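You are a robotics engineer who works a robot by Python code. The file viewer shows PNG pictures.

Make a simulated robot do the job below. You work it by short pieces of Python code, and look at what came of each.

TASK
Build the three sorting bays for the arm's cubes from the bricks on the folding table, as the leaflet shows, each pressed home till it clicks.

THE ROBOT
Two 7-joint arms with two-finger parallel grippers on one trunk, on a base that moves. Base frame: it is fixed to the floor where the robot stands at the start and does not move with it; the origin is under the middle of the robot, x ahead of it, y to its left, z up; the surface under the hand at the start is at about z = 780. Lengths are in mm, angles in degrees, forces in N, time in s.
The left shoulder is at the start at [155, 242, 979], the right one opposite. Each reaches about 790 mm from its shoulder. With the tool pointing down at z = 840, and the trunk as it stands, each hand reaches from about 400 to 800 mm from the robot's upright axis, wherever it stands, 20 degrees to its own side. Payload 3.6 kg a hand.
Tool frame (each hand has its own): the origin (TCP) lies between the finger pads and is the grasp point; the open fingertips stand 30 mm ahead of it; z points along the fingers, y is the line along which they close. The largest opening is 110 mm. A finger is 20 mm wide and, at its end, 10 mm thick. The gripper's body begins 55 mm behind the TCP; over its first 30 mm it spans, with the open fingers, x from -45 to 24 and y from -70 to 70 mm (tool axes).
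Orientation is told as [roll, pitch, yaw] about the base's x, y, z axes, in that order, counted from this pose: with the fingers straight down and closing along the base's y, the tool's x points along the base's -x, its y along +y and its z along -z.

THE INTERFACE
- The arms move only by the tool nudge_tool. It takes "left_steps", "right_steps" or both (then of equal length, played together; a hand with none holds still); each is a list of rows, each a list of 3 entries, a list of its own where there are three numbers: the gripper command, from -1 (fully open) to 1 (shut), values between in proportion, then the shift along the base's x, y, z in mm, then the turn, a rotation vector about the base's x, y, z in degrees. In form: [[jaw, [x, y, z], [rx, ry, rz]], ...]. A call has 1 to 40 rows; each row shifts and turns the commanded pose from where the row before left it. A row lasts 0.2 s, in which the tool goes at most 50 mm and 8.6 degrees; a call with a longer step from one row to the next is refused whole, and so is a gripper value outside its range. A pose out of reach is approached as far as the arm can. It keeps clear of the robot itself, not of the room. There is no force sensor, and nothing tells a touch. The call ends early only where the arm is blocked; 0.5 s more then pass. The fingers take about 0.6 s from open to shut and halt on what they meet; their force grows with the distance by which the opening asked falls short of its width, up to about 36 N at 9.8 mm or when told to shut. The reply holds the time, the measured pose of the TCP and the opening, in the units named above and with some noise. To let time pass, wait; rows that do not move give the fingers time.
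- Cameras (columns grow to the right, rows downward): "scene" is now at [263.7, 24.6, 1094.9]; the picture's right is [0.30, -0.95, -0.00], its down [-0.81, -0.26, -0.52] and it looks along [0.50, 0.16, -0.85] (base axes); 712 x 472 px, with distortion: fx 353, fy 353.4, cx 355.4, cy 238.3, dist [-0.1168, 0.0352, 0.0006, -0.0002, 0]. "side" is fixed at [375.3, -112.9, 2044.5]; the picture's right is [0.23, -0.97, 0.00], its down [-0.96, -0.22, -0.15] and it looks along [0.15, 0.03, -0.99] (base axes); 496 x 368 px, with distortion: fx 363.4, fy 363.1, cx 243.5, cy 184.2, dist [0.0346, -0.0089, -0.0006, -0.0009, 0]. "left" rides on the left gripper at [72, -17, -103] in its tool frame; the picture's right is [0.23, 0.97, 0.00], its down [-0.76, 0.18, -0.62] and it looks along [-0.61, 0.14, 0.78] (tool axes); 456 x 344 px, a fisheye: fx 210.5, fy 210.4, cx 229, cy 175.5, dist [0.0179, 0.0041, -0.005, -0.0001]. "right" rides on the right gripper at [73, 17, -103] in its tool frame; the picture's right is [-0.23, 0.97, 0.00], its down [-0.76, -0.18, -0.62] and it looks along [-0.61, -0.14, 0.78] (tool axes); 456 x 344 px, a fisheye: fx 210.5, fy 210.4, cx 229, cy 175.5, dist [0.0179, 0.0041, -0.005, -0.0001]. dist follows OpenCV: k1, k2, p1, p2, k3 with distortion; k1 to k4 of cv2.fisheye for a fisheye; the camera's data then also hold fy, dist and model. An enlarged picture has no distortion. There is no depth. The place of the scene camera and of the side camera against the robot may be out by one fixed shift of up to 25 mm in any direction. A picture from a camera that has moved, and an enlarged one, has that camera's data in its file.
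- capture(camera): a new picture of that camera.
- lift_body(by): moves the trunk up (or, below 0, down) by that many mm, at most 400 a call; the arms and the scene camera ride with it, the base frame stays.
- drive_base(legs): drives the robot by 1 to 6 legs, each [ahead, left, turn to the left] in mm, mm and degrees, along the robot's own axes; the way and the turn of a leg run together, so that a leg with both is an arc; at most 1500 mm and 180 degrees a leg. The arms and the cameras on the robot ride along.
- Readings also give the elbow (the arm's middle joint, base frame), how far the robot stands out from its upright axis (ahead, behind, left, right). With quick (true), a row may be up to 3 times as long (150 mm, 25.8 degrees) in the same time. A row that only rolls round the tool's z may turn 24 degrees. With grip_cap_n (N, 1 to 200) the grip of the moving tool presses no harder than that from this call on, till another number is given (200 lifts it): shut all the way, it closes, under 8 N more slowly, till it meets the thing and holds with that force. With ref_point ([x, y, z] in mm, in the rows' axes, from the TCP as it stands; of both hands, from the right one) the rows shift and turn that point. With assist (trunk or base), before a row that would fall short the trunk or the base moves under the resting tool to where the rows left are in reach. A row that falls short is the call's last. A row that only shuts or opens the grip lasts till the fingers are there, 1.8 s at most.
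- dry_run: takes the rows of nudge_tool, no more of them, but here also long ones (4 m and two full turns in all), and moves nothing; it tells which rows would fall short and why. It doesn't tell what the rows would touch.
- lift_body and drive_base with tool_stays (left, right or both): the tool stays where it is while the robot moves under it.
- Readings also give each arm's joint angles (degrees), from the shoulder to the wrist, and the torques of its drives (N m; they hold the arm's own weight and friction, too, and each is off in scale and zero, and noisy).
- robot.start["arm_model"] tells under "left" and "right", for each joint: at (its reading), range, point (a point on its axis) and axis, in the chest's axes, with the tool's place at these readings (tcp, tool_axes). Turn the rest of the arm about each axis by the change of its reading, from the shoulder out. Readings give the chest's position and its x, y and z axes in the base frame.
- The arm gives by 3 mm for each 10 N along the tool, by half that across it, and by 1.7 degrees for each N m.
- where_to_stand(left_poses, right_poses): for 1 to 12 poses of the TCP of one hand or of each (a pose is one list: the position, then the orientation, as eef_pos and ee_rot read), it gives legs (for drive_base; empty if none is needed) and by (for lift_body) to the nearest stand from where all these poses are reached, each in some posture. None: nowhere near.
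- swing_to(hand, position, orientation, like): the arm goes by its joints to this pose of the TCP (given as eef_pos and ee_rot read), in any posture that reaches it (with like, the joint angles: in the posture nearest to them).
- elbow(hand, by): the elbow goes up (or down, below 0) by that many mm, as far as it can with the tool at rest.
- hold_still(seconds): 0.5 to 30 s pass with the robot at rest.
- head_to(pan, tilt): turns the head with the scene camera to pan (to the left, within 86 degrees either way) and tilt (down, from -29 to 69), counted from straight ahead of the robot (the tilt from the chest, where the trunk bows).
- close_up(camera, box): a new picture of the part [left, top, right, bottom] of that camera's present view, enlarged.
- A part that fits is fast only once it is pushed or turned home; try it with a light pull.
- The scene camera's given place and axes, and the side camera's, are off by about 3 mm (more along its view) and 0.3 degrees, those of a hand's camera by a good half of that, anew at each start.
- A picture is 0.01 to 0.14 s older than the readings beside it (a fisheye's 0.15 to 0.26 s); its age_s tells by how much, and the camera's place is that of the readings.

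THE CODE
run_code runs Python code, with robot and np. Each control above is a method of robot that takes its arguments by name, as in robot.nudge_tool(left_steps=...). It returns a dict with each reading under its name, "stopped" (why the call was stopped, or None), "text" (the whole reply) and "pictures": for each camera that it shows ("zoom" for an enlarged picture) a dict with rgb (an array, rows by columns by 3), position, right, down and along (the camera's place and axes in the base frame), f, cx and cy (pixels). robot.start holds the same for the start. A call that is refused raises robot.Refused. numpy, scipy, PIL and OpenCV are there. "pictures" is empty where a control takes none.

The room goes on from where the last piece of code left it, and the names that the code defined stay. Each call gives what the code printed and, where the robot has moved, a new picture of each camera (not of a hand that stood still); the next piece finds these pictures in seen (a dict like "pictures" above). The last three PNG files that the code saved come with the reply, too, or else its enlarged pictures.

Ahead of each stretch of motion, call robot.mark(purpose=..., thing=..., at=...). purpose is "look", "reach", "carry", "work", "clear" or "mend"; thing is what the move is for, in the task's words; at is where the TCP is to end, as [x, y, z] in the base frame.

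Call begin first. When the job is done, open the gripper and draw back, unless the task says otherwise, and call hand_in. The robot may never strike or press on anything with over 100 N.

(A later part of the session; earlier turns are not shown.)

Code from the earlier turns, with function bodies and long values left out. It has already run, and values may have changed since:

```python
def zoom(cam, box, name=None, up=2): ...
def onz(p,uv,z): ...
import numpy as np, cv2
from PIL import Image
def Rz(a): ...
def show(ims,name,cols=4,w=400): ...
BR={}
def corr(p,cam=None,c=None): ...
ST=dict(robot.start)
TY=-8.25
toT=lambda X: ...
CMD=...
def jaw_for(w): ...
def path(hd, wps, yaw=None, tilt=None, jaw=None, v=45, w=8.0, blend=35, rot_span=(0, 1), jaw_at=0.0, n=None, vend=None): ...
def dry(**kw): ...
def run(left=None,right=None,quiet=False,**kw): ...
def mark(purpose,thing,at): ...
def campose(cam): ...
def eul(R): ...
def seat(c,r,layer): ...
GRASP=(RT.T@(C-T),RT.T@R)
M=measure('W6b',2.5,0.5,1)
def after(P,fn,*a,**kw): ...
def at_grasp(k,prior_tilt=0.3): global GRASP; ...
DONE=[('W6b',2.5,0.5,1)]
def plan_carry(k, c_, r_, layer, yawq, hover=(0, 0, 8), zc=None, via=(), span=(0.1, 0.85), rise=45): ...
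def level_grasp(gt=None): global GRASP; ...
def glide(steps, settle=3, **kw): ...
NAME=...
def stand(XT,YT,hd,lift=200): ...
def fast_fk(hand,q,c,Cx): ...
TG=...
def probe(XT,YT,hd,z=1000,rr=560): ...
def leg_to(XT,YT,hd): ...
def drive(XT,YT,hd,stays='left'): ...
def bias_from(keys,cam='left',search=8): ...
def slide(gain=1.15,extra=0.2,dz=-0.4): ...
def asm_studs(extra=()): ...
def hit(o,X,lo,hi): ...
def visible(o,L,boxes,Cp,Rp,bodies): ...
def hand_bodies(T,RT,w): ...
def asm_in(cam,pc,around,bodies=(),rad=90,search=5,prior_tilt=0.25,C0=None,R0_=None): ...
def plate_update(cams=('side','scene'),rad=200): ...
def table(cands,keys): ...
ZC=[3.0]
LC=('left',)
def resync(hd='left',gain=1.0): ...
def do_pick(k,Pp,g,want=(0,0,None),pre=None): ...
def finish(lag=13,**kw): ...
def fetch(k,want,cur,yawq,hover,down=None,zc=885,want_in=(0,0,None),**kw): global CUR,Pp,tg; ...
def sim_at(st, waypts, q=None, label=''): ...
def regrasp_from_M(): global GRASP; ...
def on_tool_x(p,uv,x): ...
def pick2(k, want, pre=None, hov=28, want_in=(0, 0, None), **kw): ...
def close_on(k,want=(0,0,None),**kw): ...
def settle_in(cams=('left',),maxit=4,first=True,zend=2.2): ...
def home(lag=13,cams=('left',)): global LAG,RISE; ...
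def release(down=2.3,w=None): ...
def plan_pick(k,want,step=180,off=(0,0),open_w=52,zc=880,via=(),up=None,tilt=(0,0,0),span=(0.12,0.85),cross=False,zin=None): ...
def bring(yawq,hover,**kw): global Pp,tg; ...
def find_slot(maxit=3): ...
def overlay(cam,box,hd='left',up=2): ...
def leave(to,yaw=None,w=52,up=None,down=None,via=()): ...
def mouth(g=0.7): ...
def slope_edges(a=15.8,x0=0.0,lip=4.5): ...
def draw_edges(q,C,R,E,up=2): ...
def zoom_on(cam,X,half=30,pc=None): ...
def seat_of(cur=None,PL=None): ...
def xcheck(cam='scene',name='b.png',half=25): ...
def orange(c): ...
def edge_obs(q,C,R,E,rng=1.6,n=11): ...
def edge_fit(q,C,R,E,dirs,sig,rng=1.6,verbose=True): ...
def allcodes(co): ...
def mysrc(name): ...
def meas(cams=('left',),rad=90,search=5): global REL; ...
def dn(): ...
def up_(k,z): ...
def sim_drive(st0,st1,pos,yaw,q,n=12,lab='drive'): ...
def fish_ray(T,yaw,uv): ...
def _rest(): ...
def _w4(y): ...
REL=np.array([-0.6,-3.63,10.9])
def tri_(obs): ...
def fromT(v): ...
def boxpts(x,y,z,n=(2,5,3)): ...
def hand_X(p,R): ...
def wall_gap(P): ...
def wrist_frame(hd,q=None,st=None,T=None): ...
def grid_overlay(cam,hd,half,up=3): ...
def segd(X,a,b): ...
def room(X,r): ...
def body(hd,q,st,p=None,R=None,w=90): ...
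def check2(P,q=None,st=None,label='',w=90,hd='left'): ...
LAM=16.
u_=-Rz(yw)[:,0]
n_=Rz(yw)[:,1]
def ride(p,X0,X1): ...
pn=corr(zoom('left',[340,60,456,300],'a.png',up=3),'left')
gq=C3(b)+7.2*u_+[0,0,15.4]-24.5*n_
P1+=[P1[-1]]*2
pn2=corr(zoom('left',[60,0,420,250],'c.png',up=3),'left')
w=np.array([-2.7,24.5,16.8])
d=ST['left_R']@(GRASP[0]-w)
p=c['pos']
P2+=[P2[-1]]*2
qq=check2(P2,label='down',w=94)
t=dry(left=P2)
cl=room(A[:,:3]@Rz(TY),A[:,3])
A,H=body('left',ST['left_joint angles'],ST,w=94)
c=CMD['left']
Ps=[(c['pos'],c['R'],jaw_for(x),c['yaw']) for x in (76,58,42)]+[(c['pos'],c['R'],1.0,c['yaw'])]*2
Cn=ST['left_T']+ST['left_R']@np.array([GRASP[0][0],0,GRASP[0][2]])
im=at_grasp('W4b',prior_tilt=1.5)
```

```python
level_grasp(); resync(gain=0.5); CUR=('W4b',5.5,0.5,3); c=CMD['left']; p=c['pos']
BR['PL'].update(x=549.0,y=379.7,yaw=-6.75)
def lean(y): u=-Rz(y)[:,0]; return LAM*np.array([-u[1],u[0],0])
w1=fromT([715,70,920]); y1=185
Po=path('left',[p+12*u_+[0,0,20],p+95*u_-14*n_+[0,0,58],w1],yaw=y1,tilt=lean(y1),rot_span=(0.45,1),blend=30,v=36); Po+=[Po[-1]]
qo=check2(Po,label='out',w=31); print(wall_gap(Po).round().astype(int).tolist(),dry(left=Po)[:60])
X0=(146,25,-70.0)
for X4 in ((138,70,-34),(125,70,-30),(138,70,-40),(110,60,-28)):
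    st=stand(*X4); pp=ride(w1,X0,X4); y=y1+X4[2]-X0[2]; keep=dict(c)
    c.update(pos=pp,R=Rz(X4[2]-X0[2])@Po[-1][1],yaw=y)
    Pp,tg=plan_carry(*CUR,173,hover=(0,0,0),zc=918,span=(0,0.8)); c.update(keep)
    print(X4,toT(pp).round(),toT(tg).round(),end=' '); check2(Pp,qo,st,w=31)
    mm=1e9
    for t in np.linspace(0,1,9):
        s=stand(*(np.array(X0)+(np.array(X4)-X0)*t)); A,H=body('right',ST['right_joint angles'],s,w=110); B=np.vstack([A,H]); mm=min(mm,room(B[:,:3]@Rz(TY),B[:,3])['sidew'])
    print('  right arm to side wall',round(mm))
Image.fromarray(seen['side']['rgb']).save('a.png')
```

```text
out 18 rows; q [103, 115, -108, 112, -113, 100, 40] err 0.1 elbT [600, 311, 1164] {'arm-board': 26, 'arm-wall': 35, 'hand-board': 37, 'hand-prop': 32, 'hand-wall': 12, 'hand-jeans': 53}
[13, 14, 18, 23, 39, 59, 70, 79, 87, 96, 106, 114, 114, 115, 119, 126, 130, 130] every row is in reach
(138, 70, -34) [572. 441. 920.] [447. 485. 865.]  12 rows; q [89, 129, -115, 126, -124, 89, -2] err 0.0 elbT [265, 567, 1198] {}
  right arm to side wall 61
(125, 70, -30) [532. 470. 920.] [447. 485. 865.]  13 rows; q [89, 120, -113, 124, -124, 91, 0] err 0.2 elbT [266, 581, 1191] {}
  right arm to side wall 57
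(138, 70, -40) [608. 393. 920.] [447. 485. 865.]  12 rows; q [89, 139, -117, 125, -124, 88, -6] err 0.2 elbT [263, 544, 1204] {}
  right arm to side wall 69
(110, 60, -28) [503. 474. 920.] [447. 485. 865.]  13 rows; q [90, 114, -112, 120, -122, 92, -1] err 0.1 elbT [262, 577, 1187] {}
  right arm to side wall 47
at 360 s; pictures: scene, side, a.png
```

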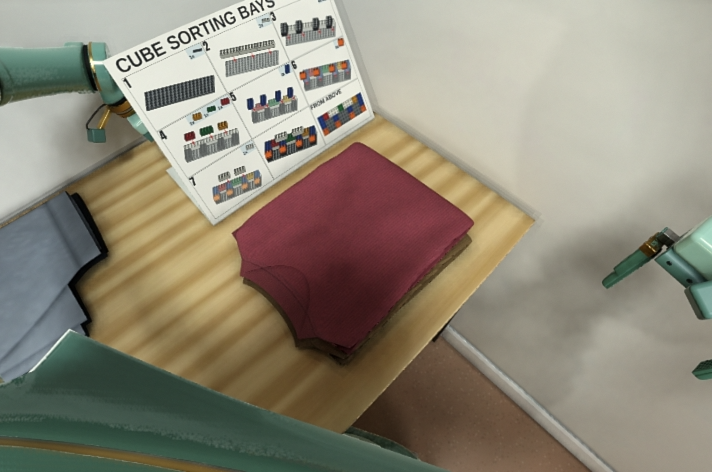

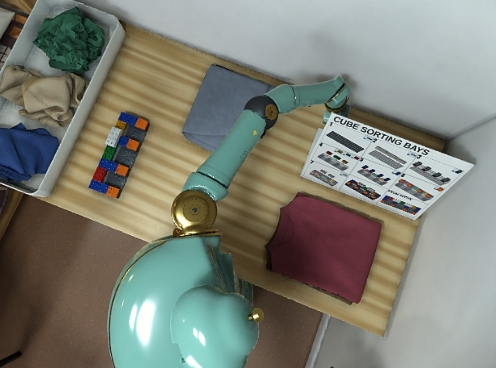

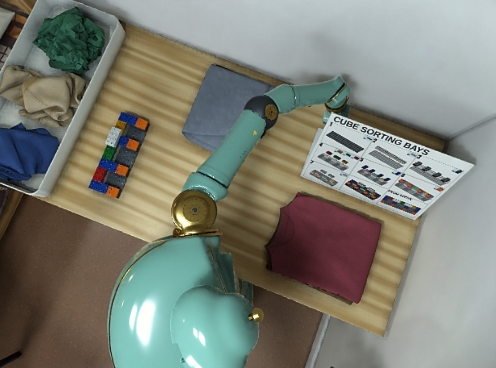

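```python
mark('carry',NAME['W4b'],TG['w5']); run(left=Po)
drive(106,66,-28,stays=None)
print(CMD['left']['pos'].round(1),CMD['left']['yaw'],toT(ST['left_T']).round())
plate_update(('side',))
Pp,tg=plan_carry(*CUR,173,hover=(0,0,10),zc=float(CMD['left']['pos'][2]),span=(0,0.75))
check2(Pp,w=31); print(dry(left=Pp)[:80]); print([(np.round(toT(a[0])).astype(int).tolist(),round(a[3])) for a in Pp])
meas(LC,search=6,rad=120)
```

```text
t=364.1 left tcp [716.9 -33.  919.9] [   0.1   -16.02 -175.25] err [-0.8  0.4 -0.1] [-0.1   0.02 -0.22] w 30.4 q [96, 115, -103, 113, -109, 96, 41] elb [640, 220, 1178]
leg [-58.1   4.8  42. ]
base [110.0, 56.1, -27.4] T [101.  71.   0.] chest [160.5, 28.3, 1183.8] out [412.0, 307.0, 651.0, 586.0]
t=366.5 left tcp [560.1 408.7 919.8] [   0.04  -16.04 -132.62] err [-157.6  442.1   -0.2] [-0.06  0.02 42.39] w 30.4 q [96, 115, -103, 113, -109, 96, 41] elb [331, 541, 1179]
[560.1 408.7 919.8] 227.3791127116416 [496. 485. 920.]
side plate [548.48 380.44 791.3 ] [548.42 380.29 791.68] [-0.14  0.01 -6.73] 81 0.16
 13 rows; q [83, 112, -105, 121, -119, 91, 1] err 0.2 elbT [266, 586, 1198] {}
every row is in reach
[([492, 485, 920], 226), ([484, 485, 920], 220), ([476, 485, 920], 213), ([469, 485, 920], 206), ([462, 485, 919], 198), ([456, 485, 916], 191), ([450, 485, 912], 184), ([447, 485, 903], 177), ([446, 485, 886], 173), ([446, 485, 875], 173), ([446, 485, 875], 173), ([446, 485, 875], 173), ([446, 485, 875], 173)]
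left: rel [52.18 -4.88 55.4 ] ang [ -0.16  -0.03 -35.55] | brick n=8 rms=0.01 sd=[0.14 0.22 0.24] in tool [-1.78  0.09 17.62] | asm n=42 rms=0.13 [547.83 377.59 790.31] [ 0.06  0.23 -7.  ]
REL [52.18 -4.88 55.4 ] [ -0.16  -0.03 -35.55]
at 366 s; pictures: scene, right, left, side, a.png
```

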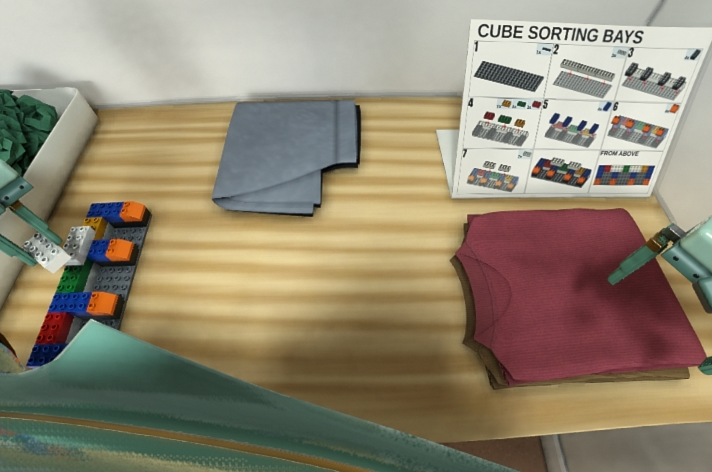

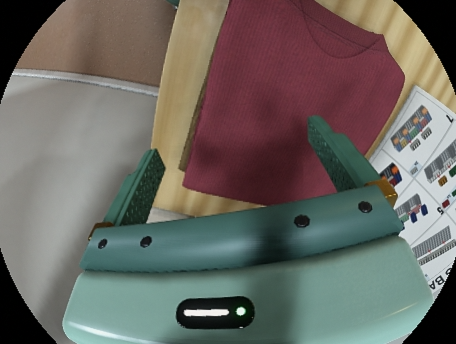

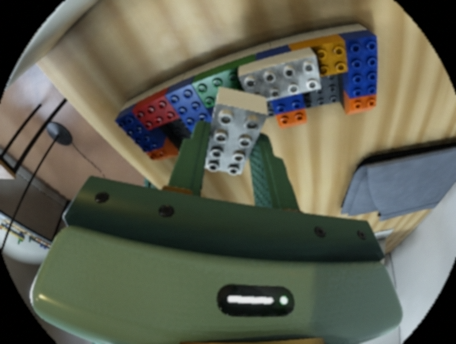

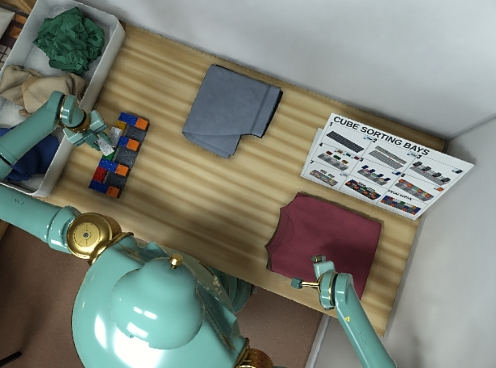

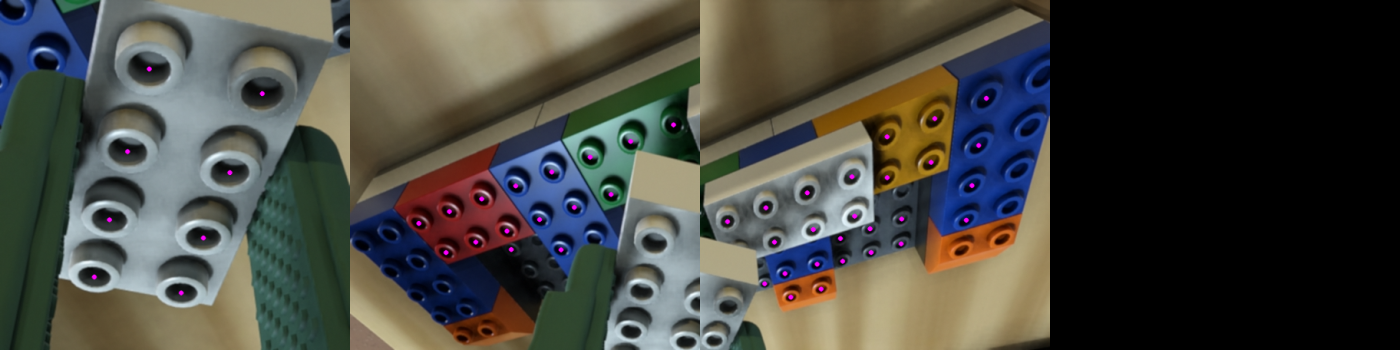

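```python
BR['PL'].update(x=548.2,y=379.0,yaw=-6.85)
Pp,tg=plan_carry(*CUR,173,hover=(0,0,9),zc=float(CMD['left']['pos'][2])-4,span=(0,0.75))
assert 'every row' in dry(left=Pp)
mark('carry',NAME[CUR[0]],tg); run(left=Pp); meas(LC,search=6)
p_=zoom_on('scene',seat(5.5,0.5,3)-[0,0,10],half=36); Image.fromarray(p_['rgb']).resize((1424,950),Image.LANCZOS).save('b.png')
```

```text
t=369.1 left tcp [511.5 413.5 873.3] [ -0.15 -16.1  173.14] err [ 0.3 -1.7 -1. ] [-0.05  0.02  0.11] w 30.4 q [81, 112, -104, 121, -118, 89, 2] elb [347, 539, 1200]
left: rel [ 0.24 -1.16  7.84] ang [-0.    0.11  0.04] | brick n=8 rms=0.02 sd=[0.26 0.03 0.24] in tool [-1.86  0.13 17.8 ] | asm n=24 rms=0.14 [548.37 378.23 791.  ] [ 0.24  0.2  -6.85]
REL [ 0.24 -1.16  7.84] [-0.    0.11  0.04]
at 369 s; pictures: scene, left, side, a.png, b.png
```

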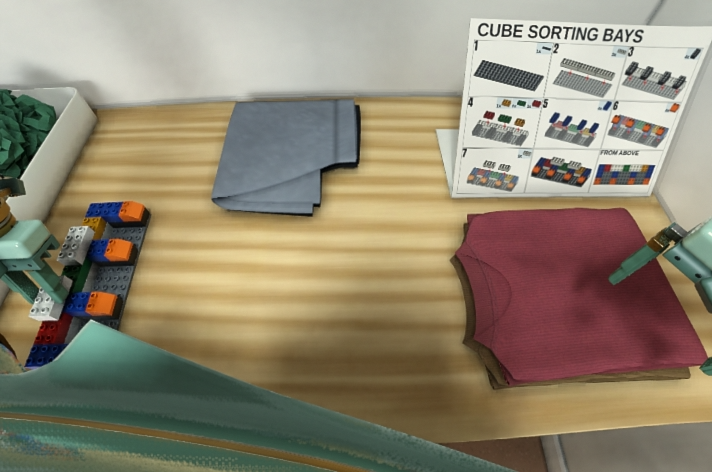

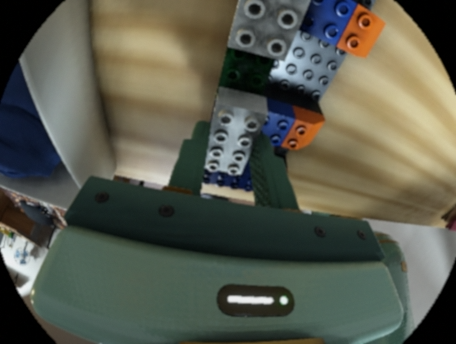

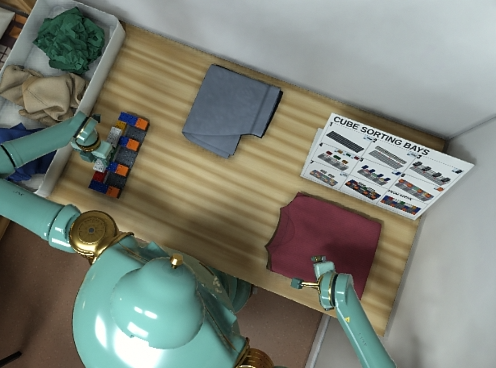

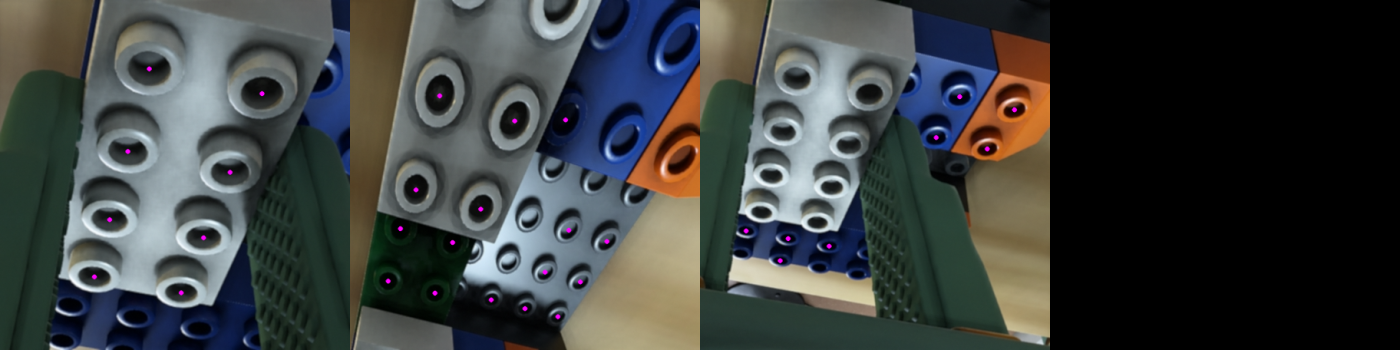

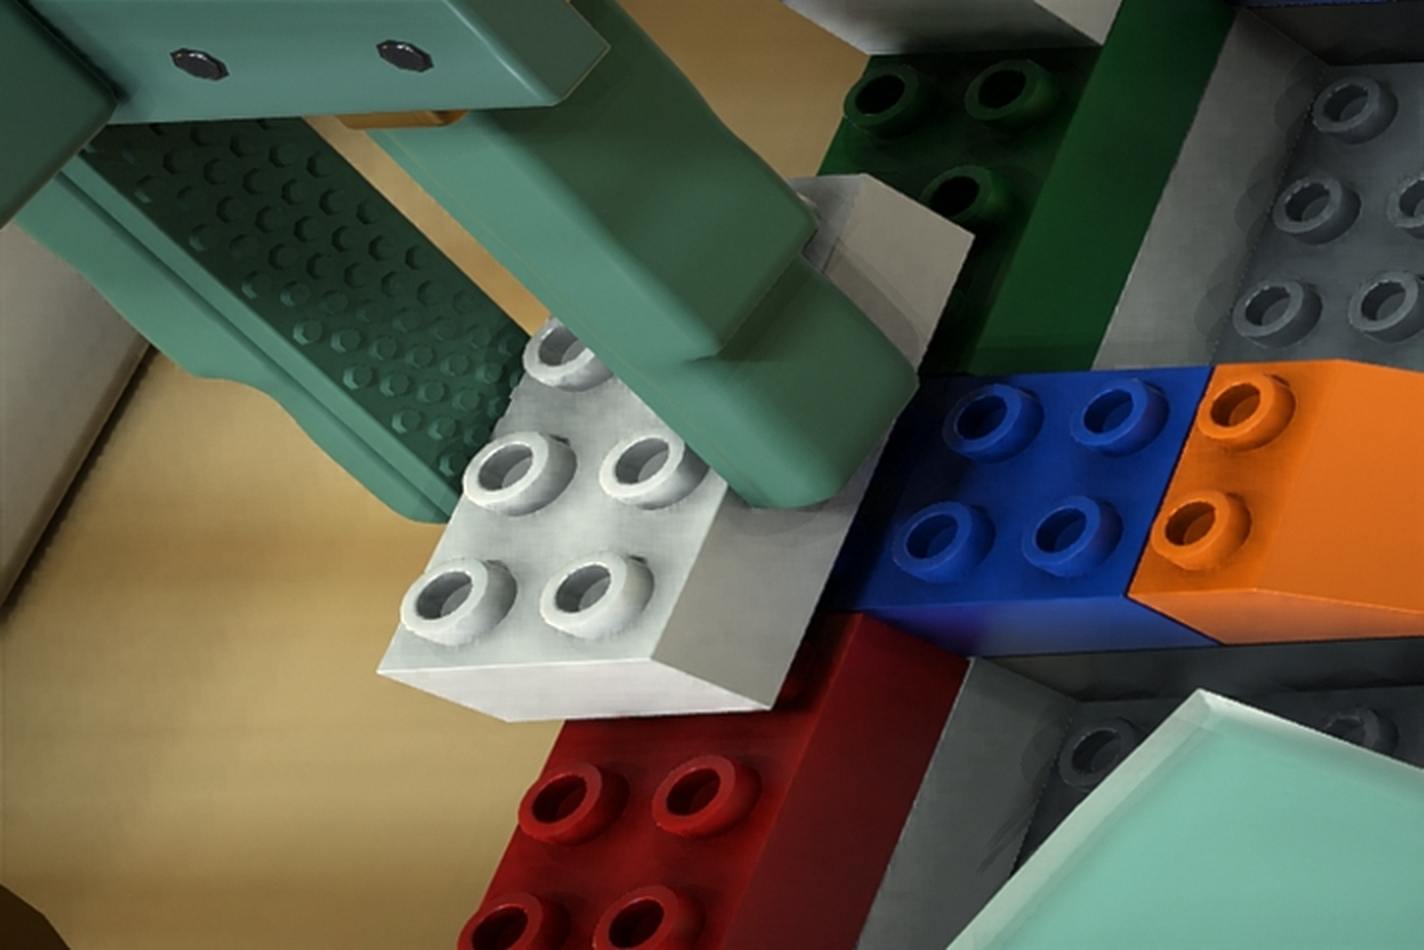

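```python
ok=settle_in(LC); print(ok)
```

```text
t=370.6 left tcp [512.  416.2 869.3] [ -0.16 -16.17 173.08] err [ 1.  -0.2  0.6] [-0.02  0.19  0.08] w 30.4 q [81, 112, -104, 120, -118, 89, 2] elb [351, 539, 1199]
left: rel [ 1.05 -0.05  3.86] ang [0.   0.25 0.07] | brick n=8 rms=0.02 sd=[0.26 0.02 0.24] in tool [-1.85  0.12 17.78] | asm n=21 rms=0.13 [547.96 379.79 791.07] [ 0.25  0.13 -6.94]
REL [ 1.05 -0.05  3.86] [0.   0.25 0.07]
t=371.9 left tcp [510.8 417.5 868.3] [ -0.19 -15.97 173.11] err [ 1.3  0.9 -0.2] [-0.01 -0.    0.16] w 30.4 q [81, 112, -105, 121, -118, 88, 2] elb [351, 538, 1201]
left: rel [-0.2  -0.1   3.21] ang [-0.02  0.04 -0.01] | brick n=8 rms=0.02 sd=[0.26 0.02 0.24] in tool [-1.85  0.13 17.78] | asm n=21 rms=0.15 [548.08 381.18 790.62] [ 0.29  0.14 -6.85]
REL [-0.2  -0.1   3.21] [-0.02  0.04 -0.01]
True
at 372 s; pictures: scene, left, side, a.png
```

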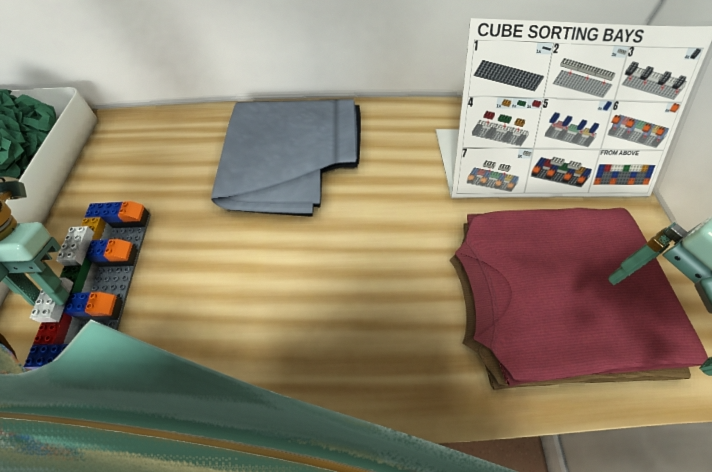

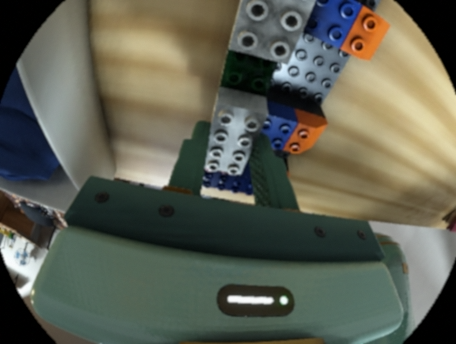

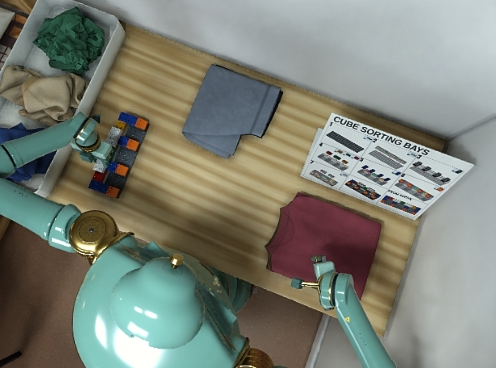

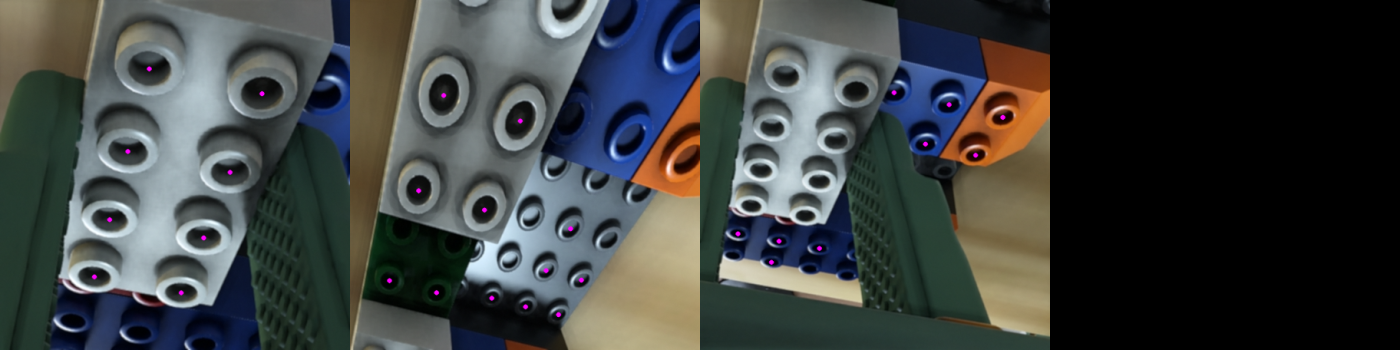

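```python
LAG=13; dd=ZC[0]+LAG; du=-0.115*LAG
glide([(du*f,0,-dd*g_) for f,g_ in ((0.05,0.2),(0.35,0.3),(0.35,0.3),(0.25,0.2))],settle=3); print(ST['left_joint torques']); meas(LC)
if REL[2]<0.8:
    z0=M['left'][2][2]; up=LAG+2.6
    glide([(-du*0.5,0,up*0.4),(-du*0.45,0,up*0.4),(-du*0.05,0,up*0.2)],settle=3); meas(LC)
    RISE=M['left'][2][2]-z0; print('rose',round(RISE,1))
    if REL[2]<0.8: DONE.append(CUR)
p_=zoom_on('scene',seat(5.5,0.5,3)-[0,0,10],half=36); Image.fromarray(p_['rgb']).resize((1424,950),Image.LANCZOS).save('b.png')
```

```text
t=373.4 left tcp [510.  417.8 864.9] [ -0.05 -15.97 173.15] err [ 2.   1.  11.4] [-0.15  0.01  0.24] w 30.4 q [84, 112, -109, 119, -119, 88, 2] elb [350, 541, 1195]
[-3.9, 1.42, -2.58, 0.99, -0.02, -0.72, 0.13]
left: rel [-0.18 -0.09 -0.43] ang [-0.18  0.22 -0.03] | brick n=8 rms=0.02 sd=[0.26 0.03 0.24] in tool [-1.84  0.1  17.74] | asm n=21 rms=0.15 [547.43 381.38 791.06] [ 0.23  0.03 -6.77]
REL [-0.18 -0.09 -0.43] [-0.18  0.22 -0.03]
t=374.7 left tcp [509.5 417.4 868.9] [ -0.27 -16.3  173.13] err [ 0.1  0.8 -0.2] [0.1  0.31 0.16] w 30.4 q [84, 112, -107, 120, -120, 89, 2] elb [351, 540, 1197]
left: rel [-0.23 -0.13 -0.25] ang [-0.12  0.2  -0.01] | brick n=8 rms=0.02 sd=[0.26 0.02 0.24] in tool [-1.85  0.12 17.76] | asm n=21 rms=0.13 [546.53 381.19 794.5 ] [ 0.38  0.4  -6.89]
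REL [-0.23 -0.13 -0.25] [-0.12  0.2  -0.01]
rose 4.0
at 375 s; pictures: scene, side, a.png, b.png
```

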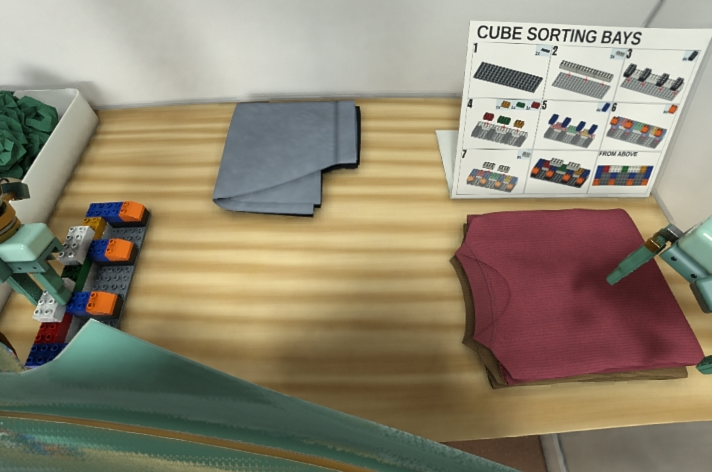

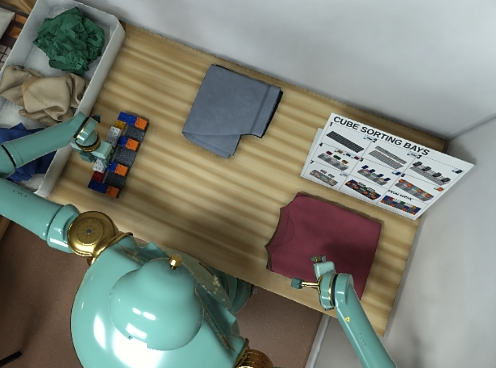

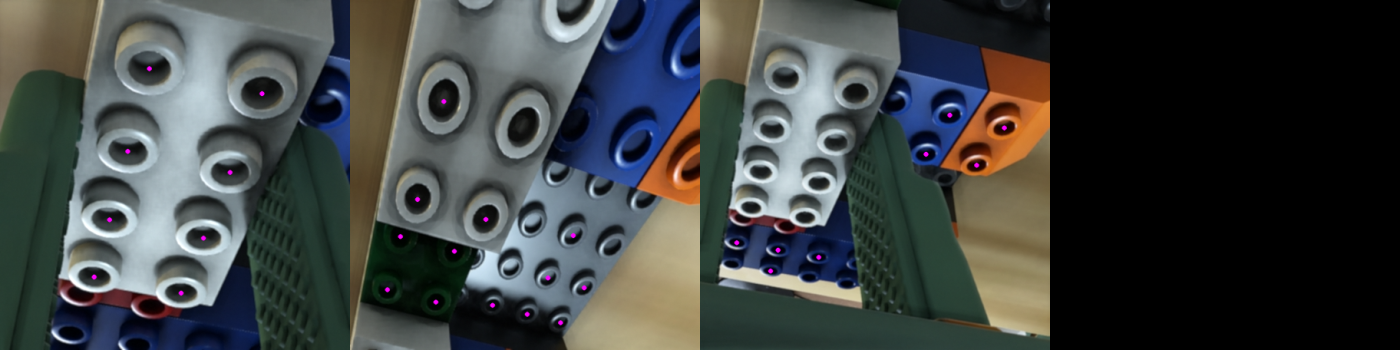

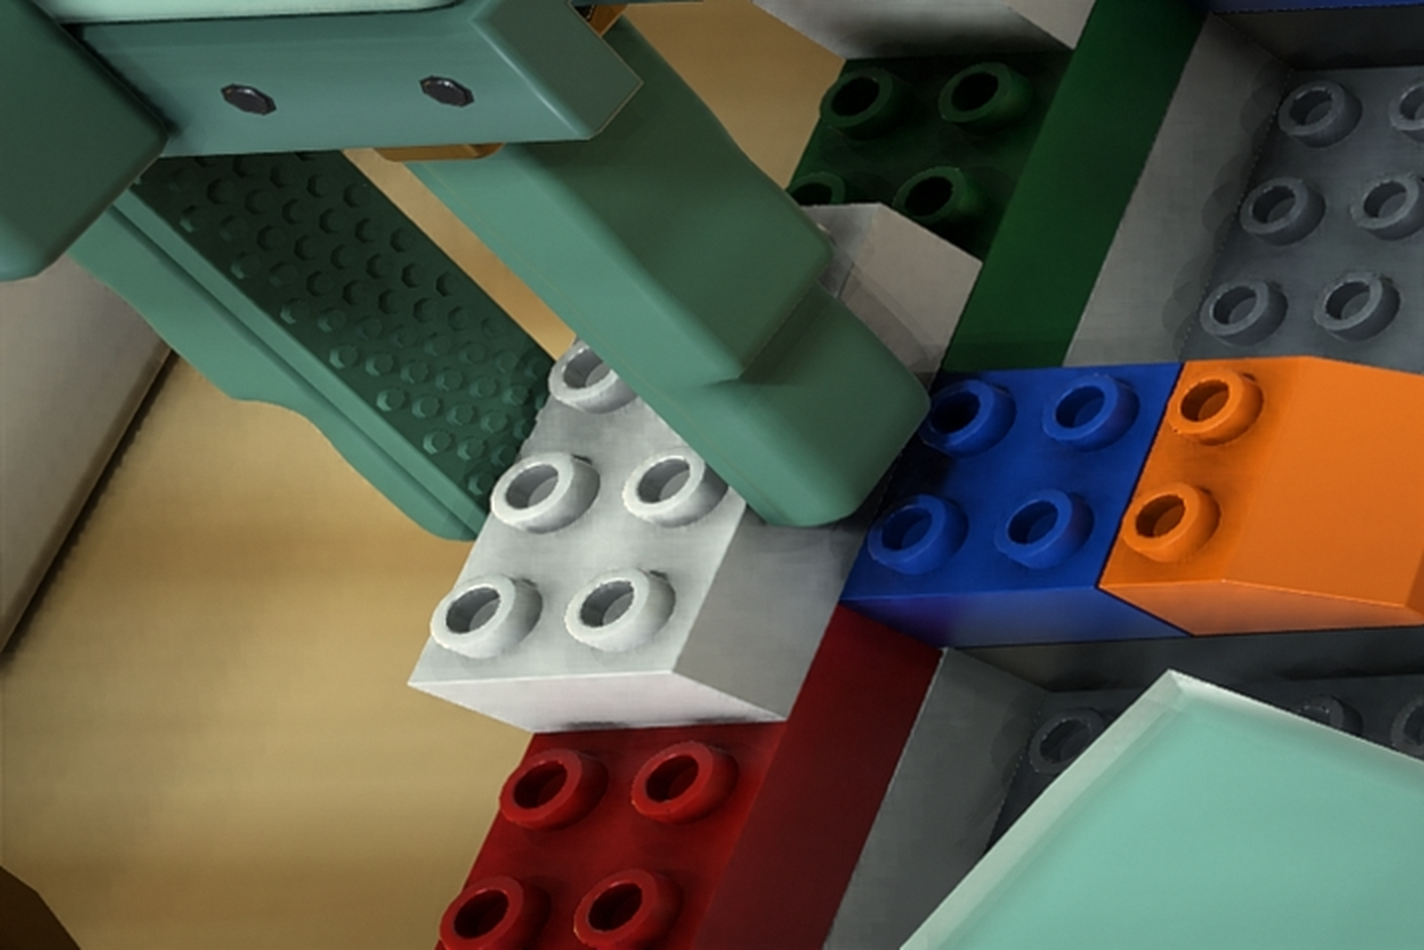

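```python
Pr=release(down=dn(),w=46); c=CMD['left']; end=fromT([520,300,975])
Pu=after(Pr,path,'left',[c['pos']+[10,-1,48],end],yaw=170,tilt=[0,0,0],jaw=-1.0,jaw_at=0.3,blend=28,rot_span=(0.2,1)); Pu+=[Pu[-1]]*2
check2(Pr+Pu,w=46); assert 'every row' in dry(left=Pr+Pu)
mark('clear',NAME['W4b'],end); run(left=Pr+Pu)
plate_update(('side','scene'))
pc_=campose('left'); Cc=seat(8.5,2.5,1)
q1_=zoom_on('left',Cc,half=105); Image.fromarray(q1_['rgb']).resize((1368,1368),Image.LANCZOS).save('a.png')
q2_=zoom_on('side',Cc,half=48); Image.fromarray(q2_['rgb']).resize((1488,1107),Image.LANCZOS).save('b.png')
q3_=zoom_on('scene',seat(9.5,2.5,1),half=85); Image.fromarray(q3_['rgb']).resize((1424,950),Image.LANCZOS).save('c.png')
```

```text
12 rows; q [93, 89, -89, 138, -127, 106, 33] err 0.2 elbT [387, 557, 1181] {}
t=378.2 left tcp [558.4 223.9 975.6] [ -0.06   0.24 169.89] err [0.7 1.6 0.6] [ 0.02 -0.25 -0.11] w 109.4 q [89, 90, -84, 139, -127, 106, 32] elb [462, 493, 1181]
side plate [548.42 381.86 792.11] [548.48 382.03 791.68] [-0.05  0.01 -6.51] 52 0.17
scene plate [549.31 380.54 791.94] [549.46 380.73 791.68] [-0.03  0.01 -6.53] 68 0.07
at 378 s; pictures: scene, left, side, a.png, b.png, c.png
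```

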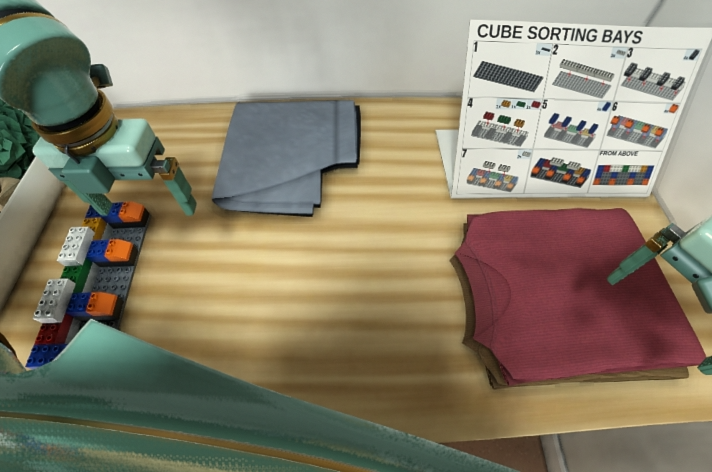

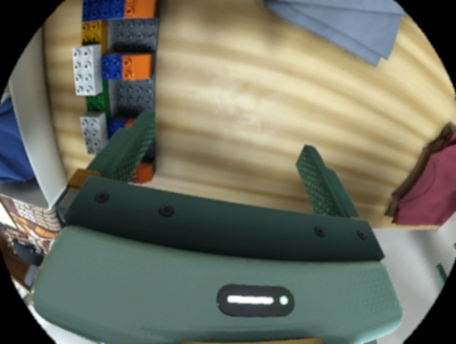

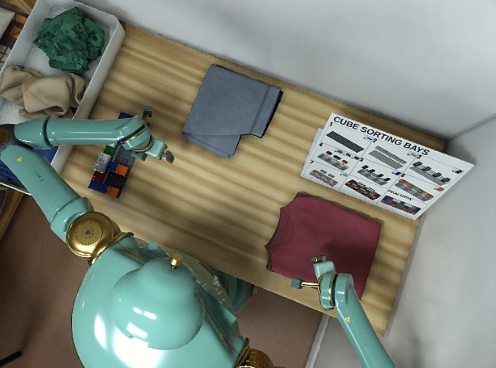

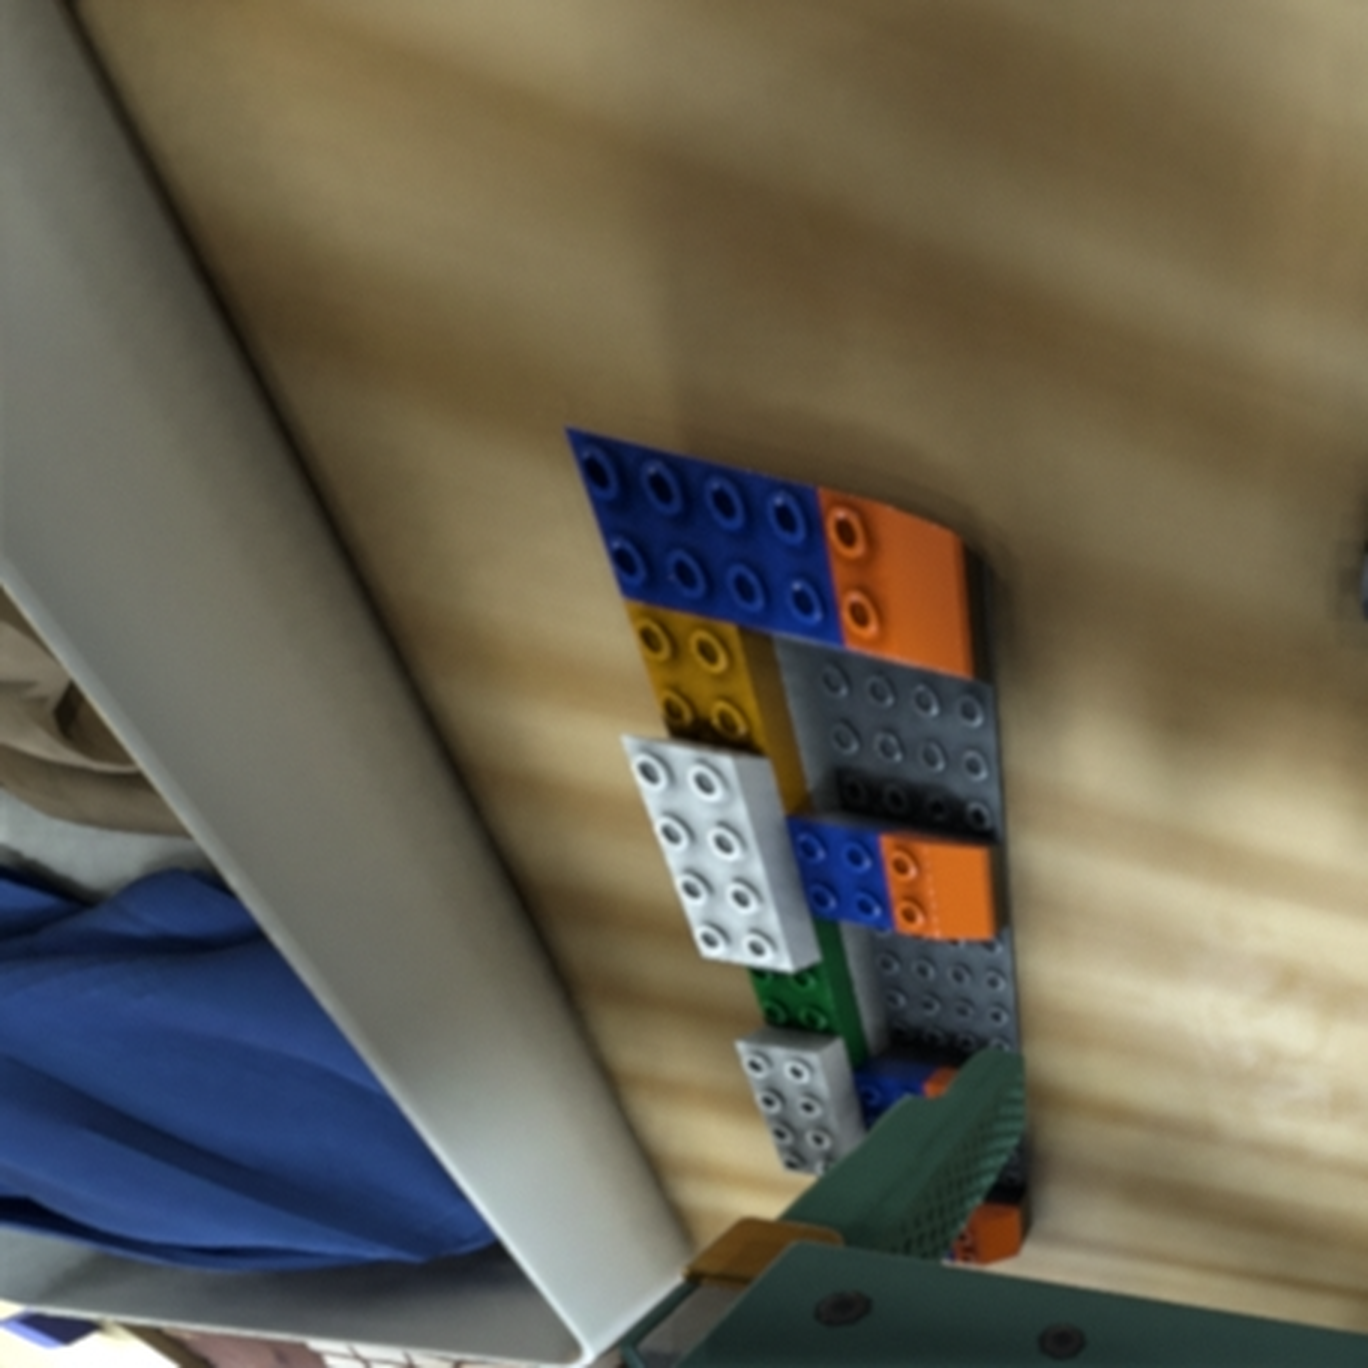

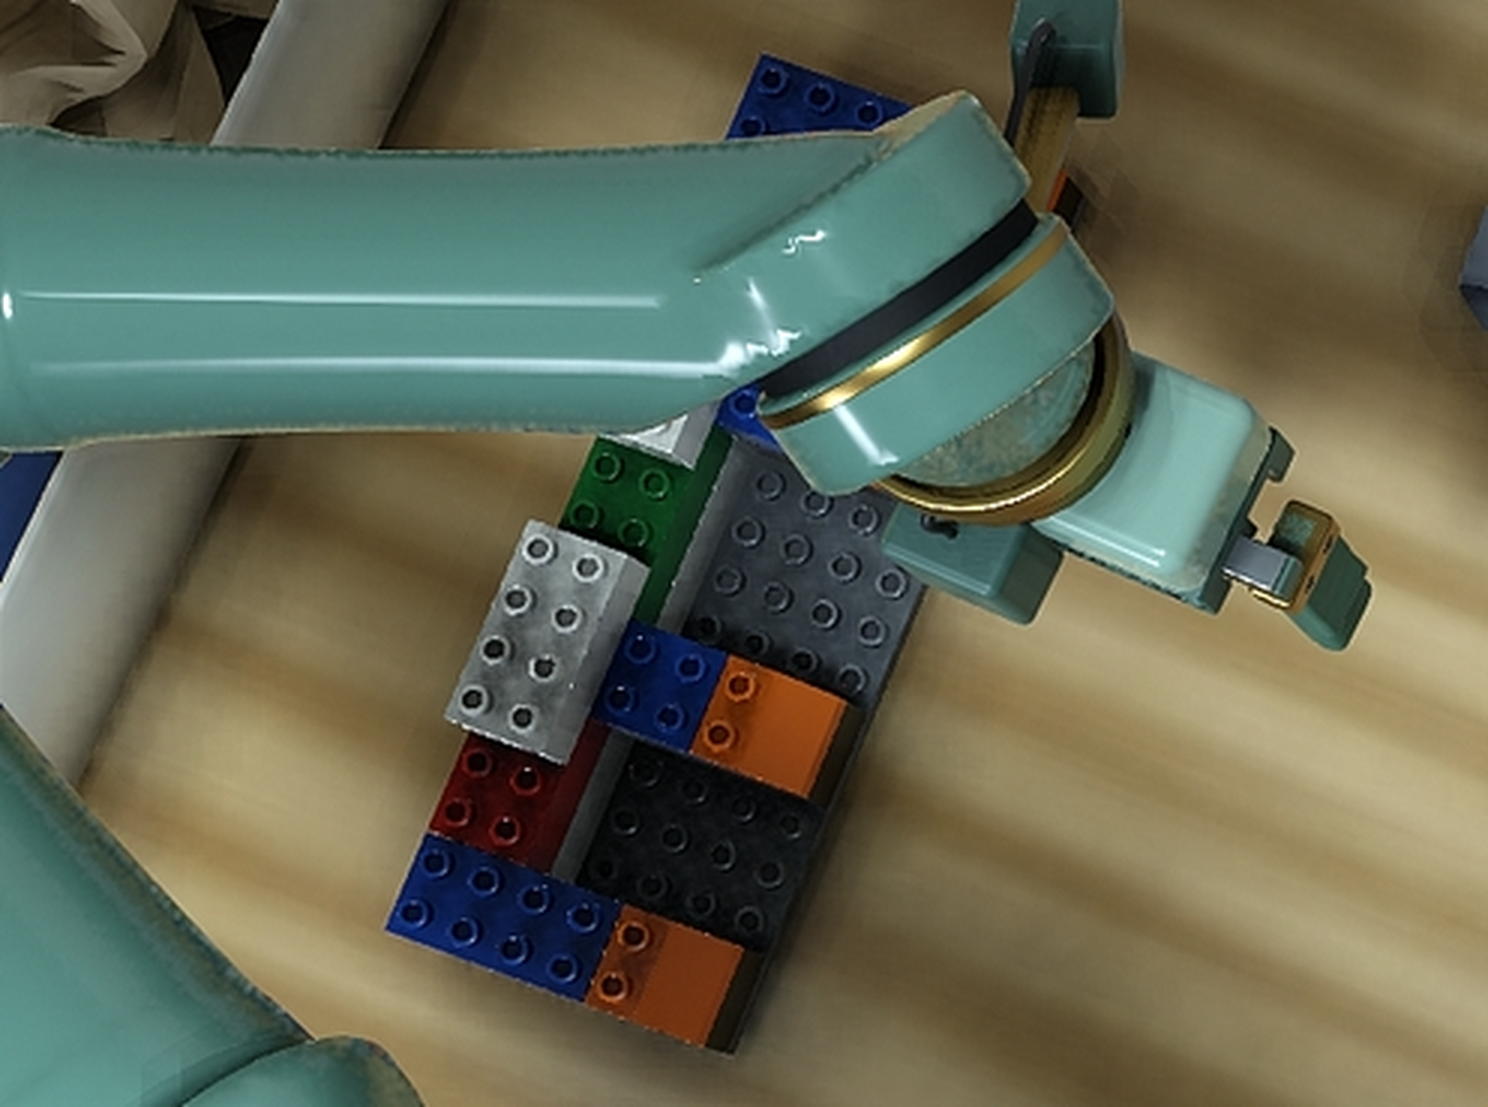

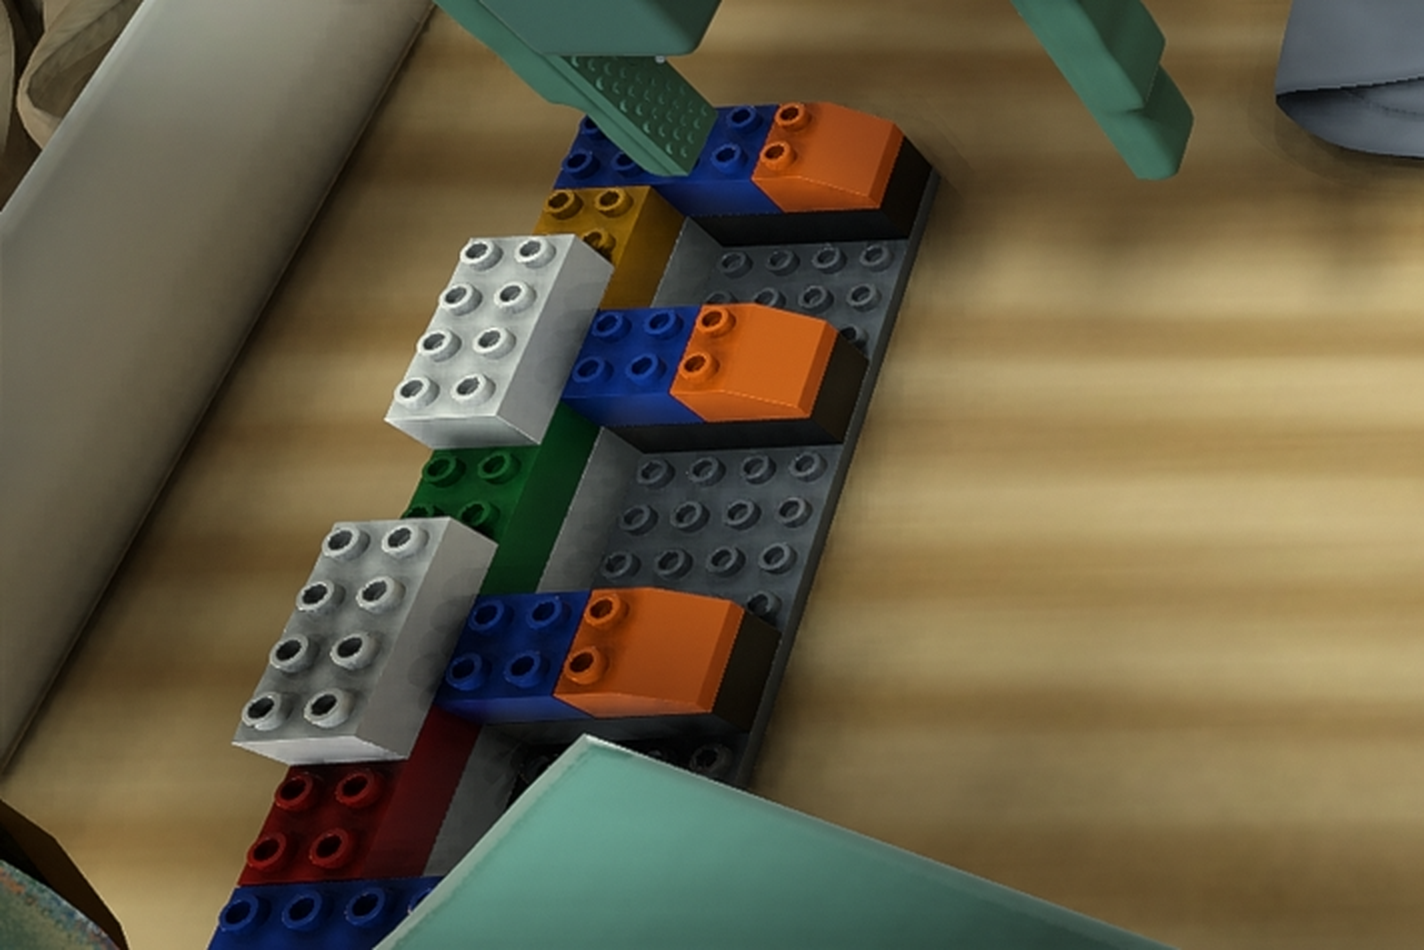

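```python
print(len(DONE),[d_[0] for d_ in DONE])
s0=robot.start['pictures']['side']['rgb']; s1=campose('side')['rgb']
bl=((s0.astype(float)+s1)/2).astype(np.uint8)
im=np.vstack([np.hstack([s0,s1]),np.hstack([bl,np.clip(np.abs(s0.astype(int)-s1)*3,0,255).astype(np.uint8)])])
Image.fromarray(im).resize((1488,1104),Image.LANCZOS).save('a.png')
ims_=[zoom_on('scene',seat(c_,r_,l_)-[0,0,16],half=h_)['rgb'] for c_,r_,l_,h_ in ((16,3.5,2,24),(11.5,3.5,2,28),(5.5,3.5,2,32),(8.5,0.5,2.5,50))]
show(ims_,'b.png',cols=2,w=712)
print(ST['left_grip_width'],ST['right_grip_width'])
```

```text
20 ['W6b', 'W6c', 'W6a', 'K2', 'K4', 'K3', 'K1', 'R', 'G', 'Y', 'B1', 'B4', 'B3', 'B2', 'O4', 'O3', 'O2', 'O1', 'W4a', 'W4b']
109.4 110.2
at 378 s; pictures: a.png, b.png
```

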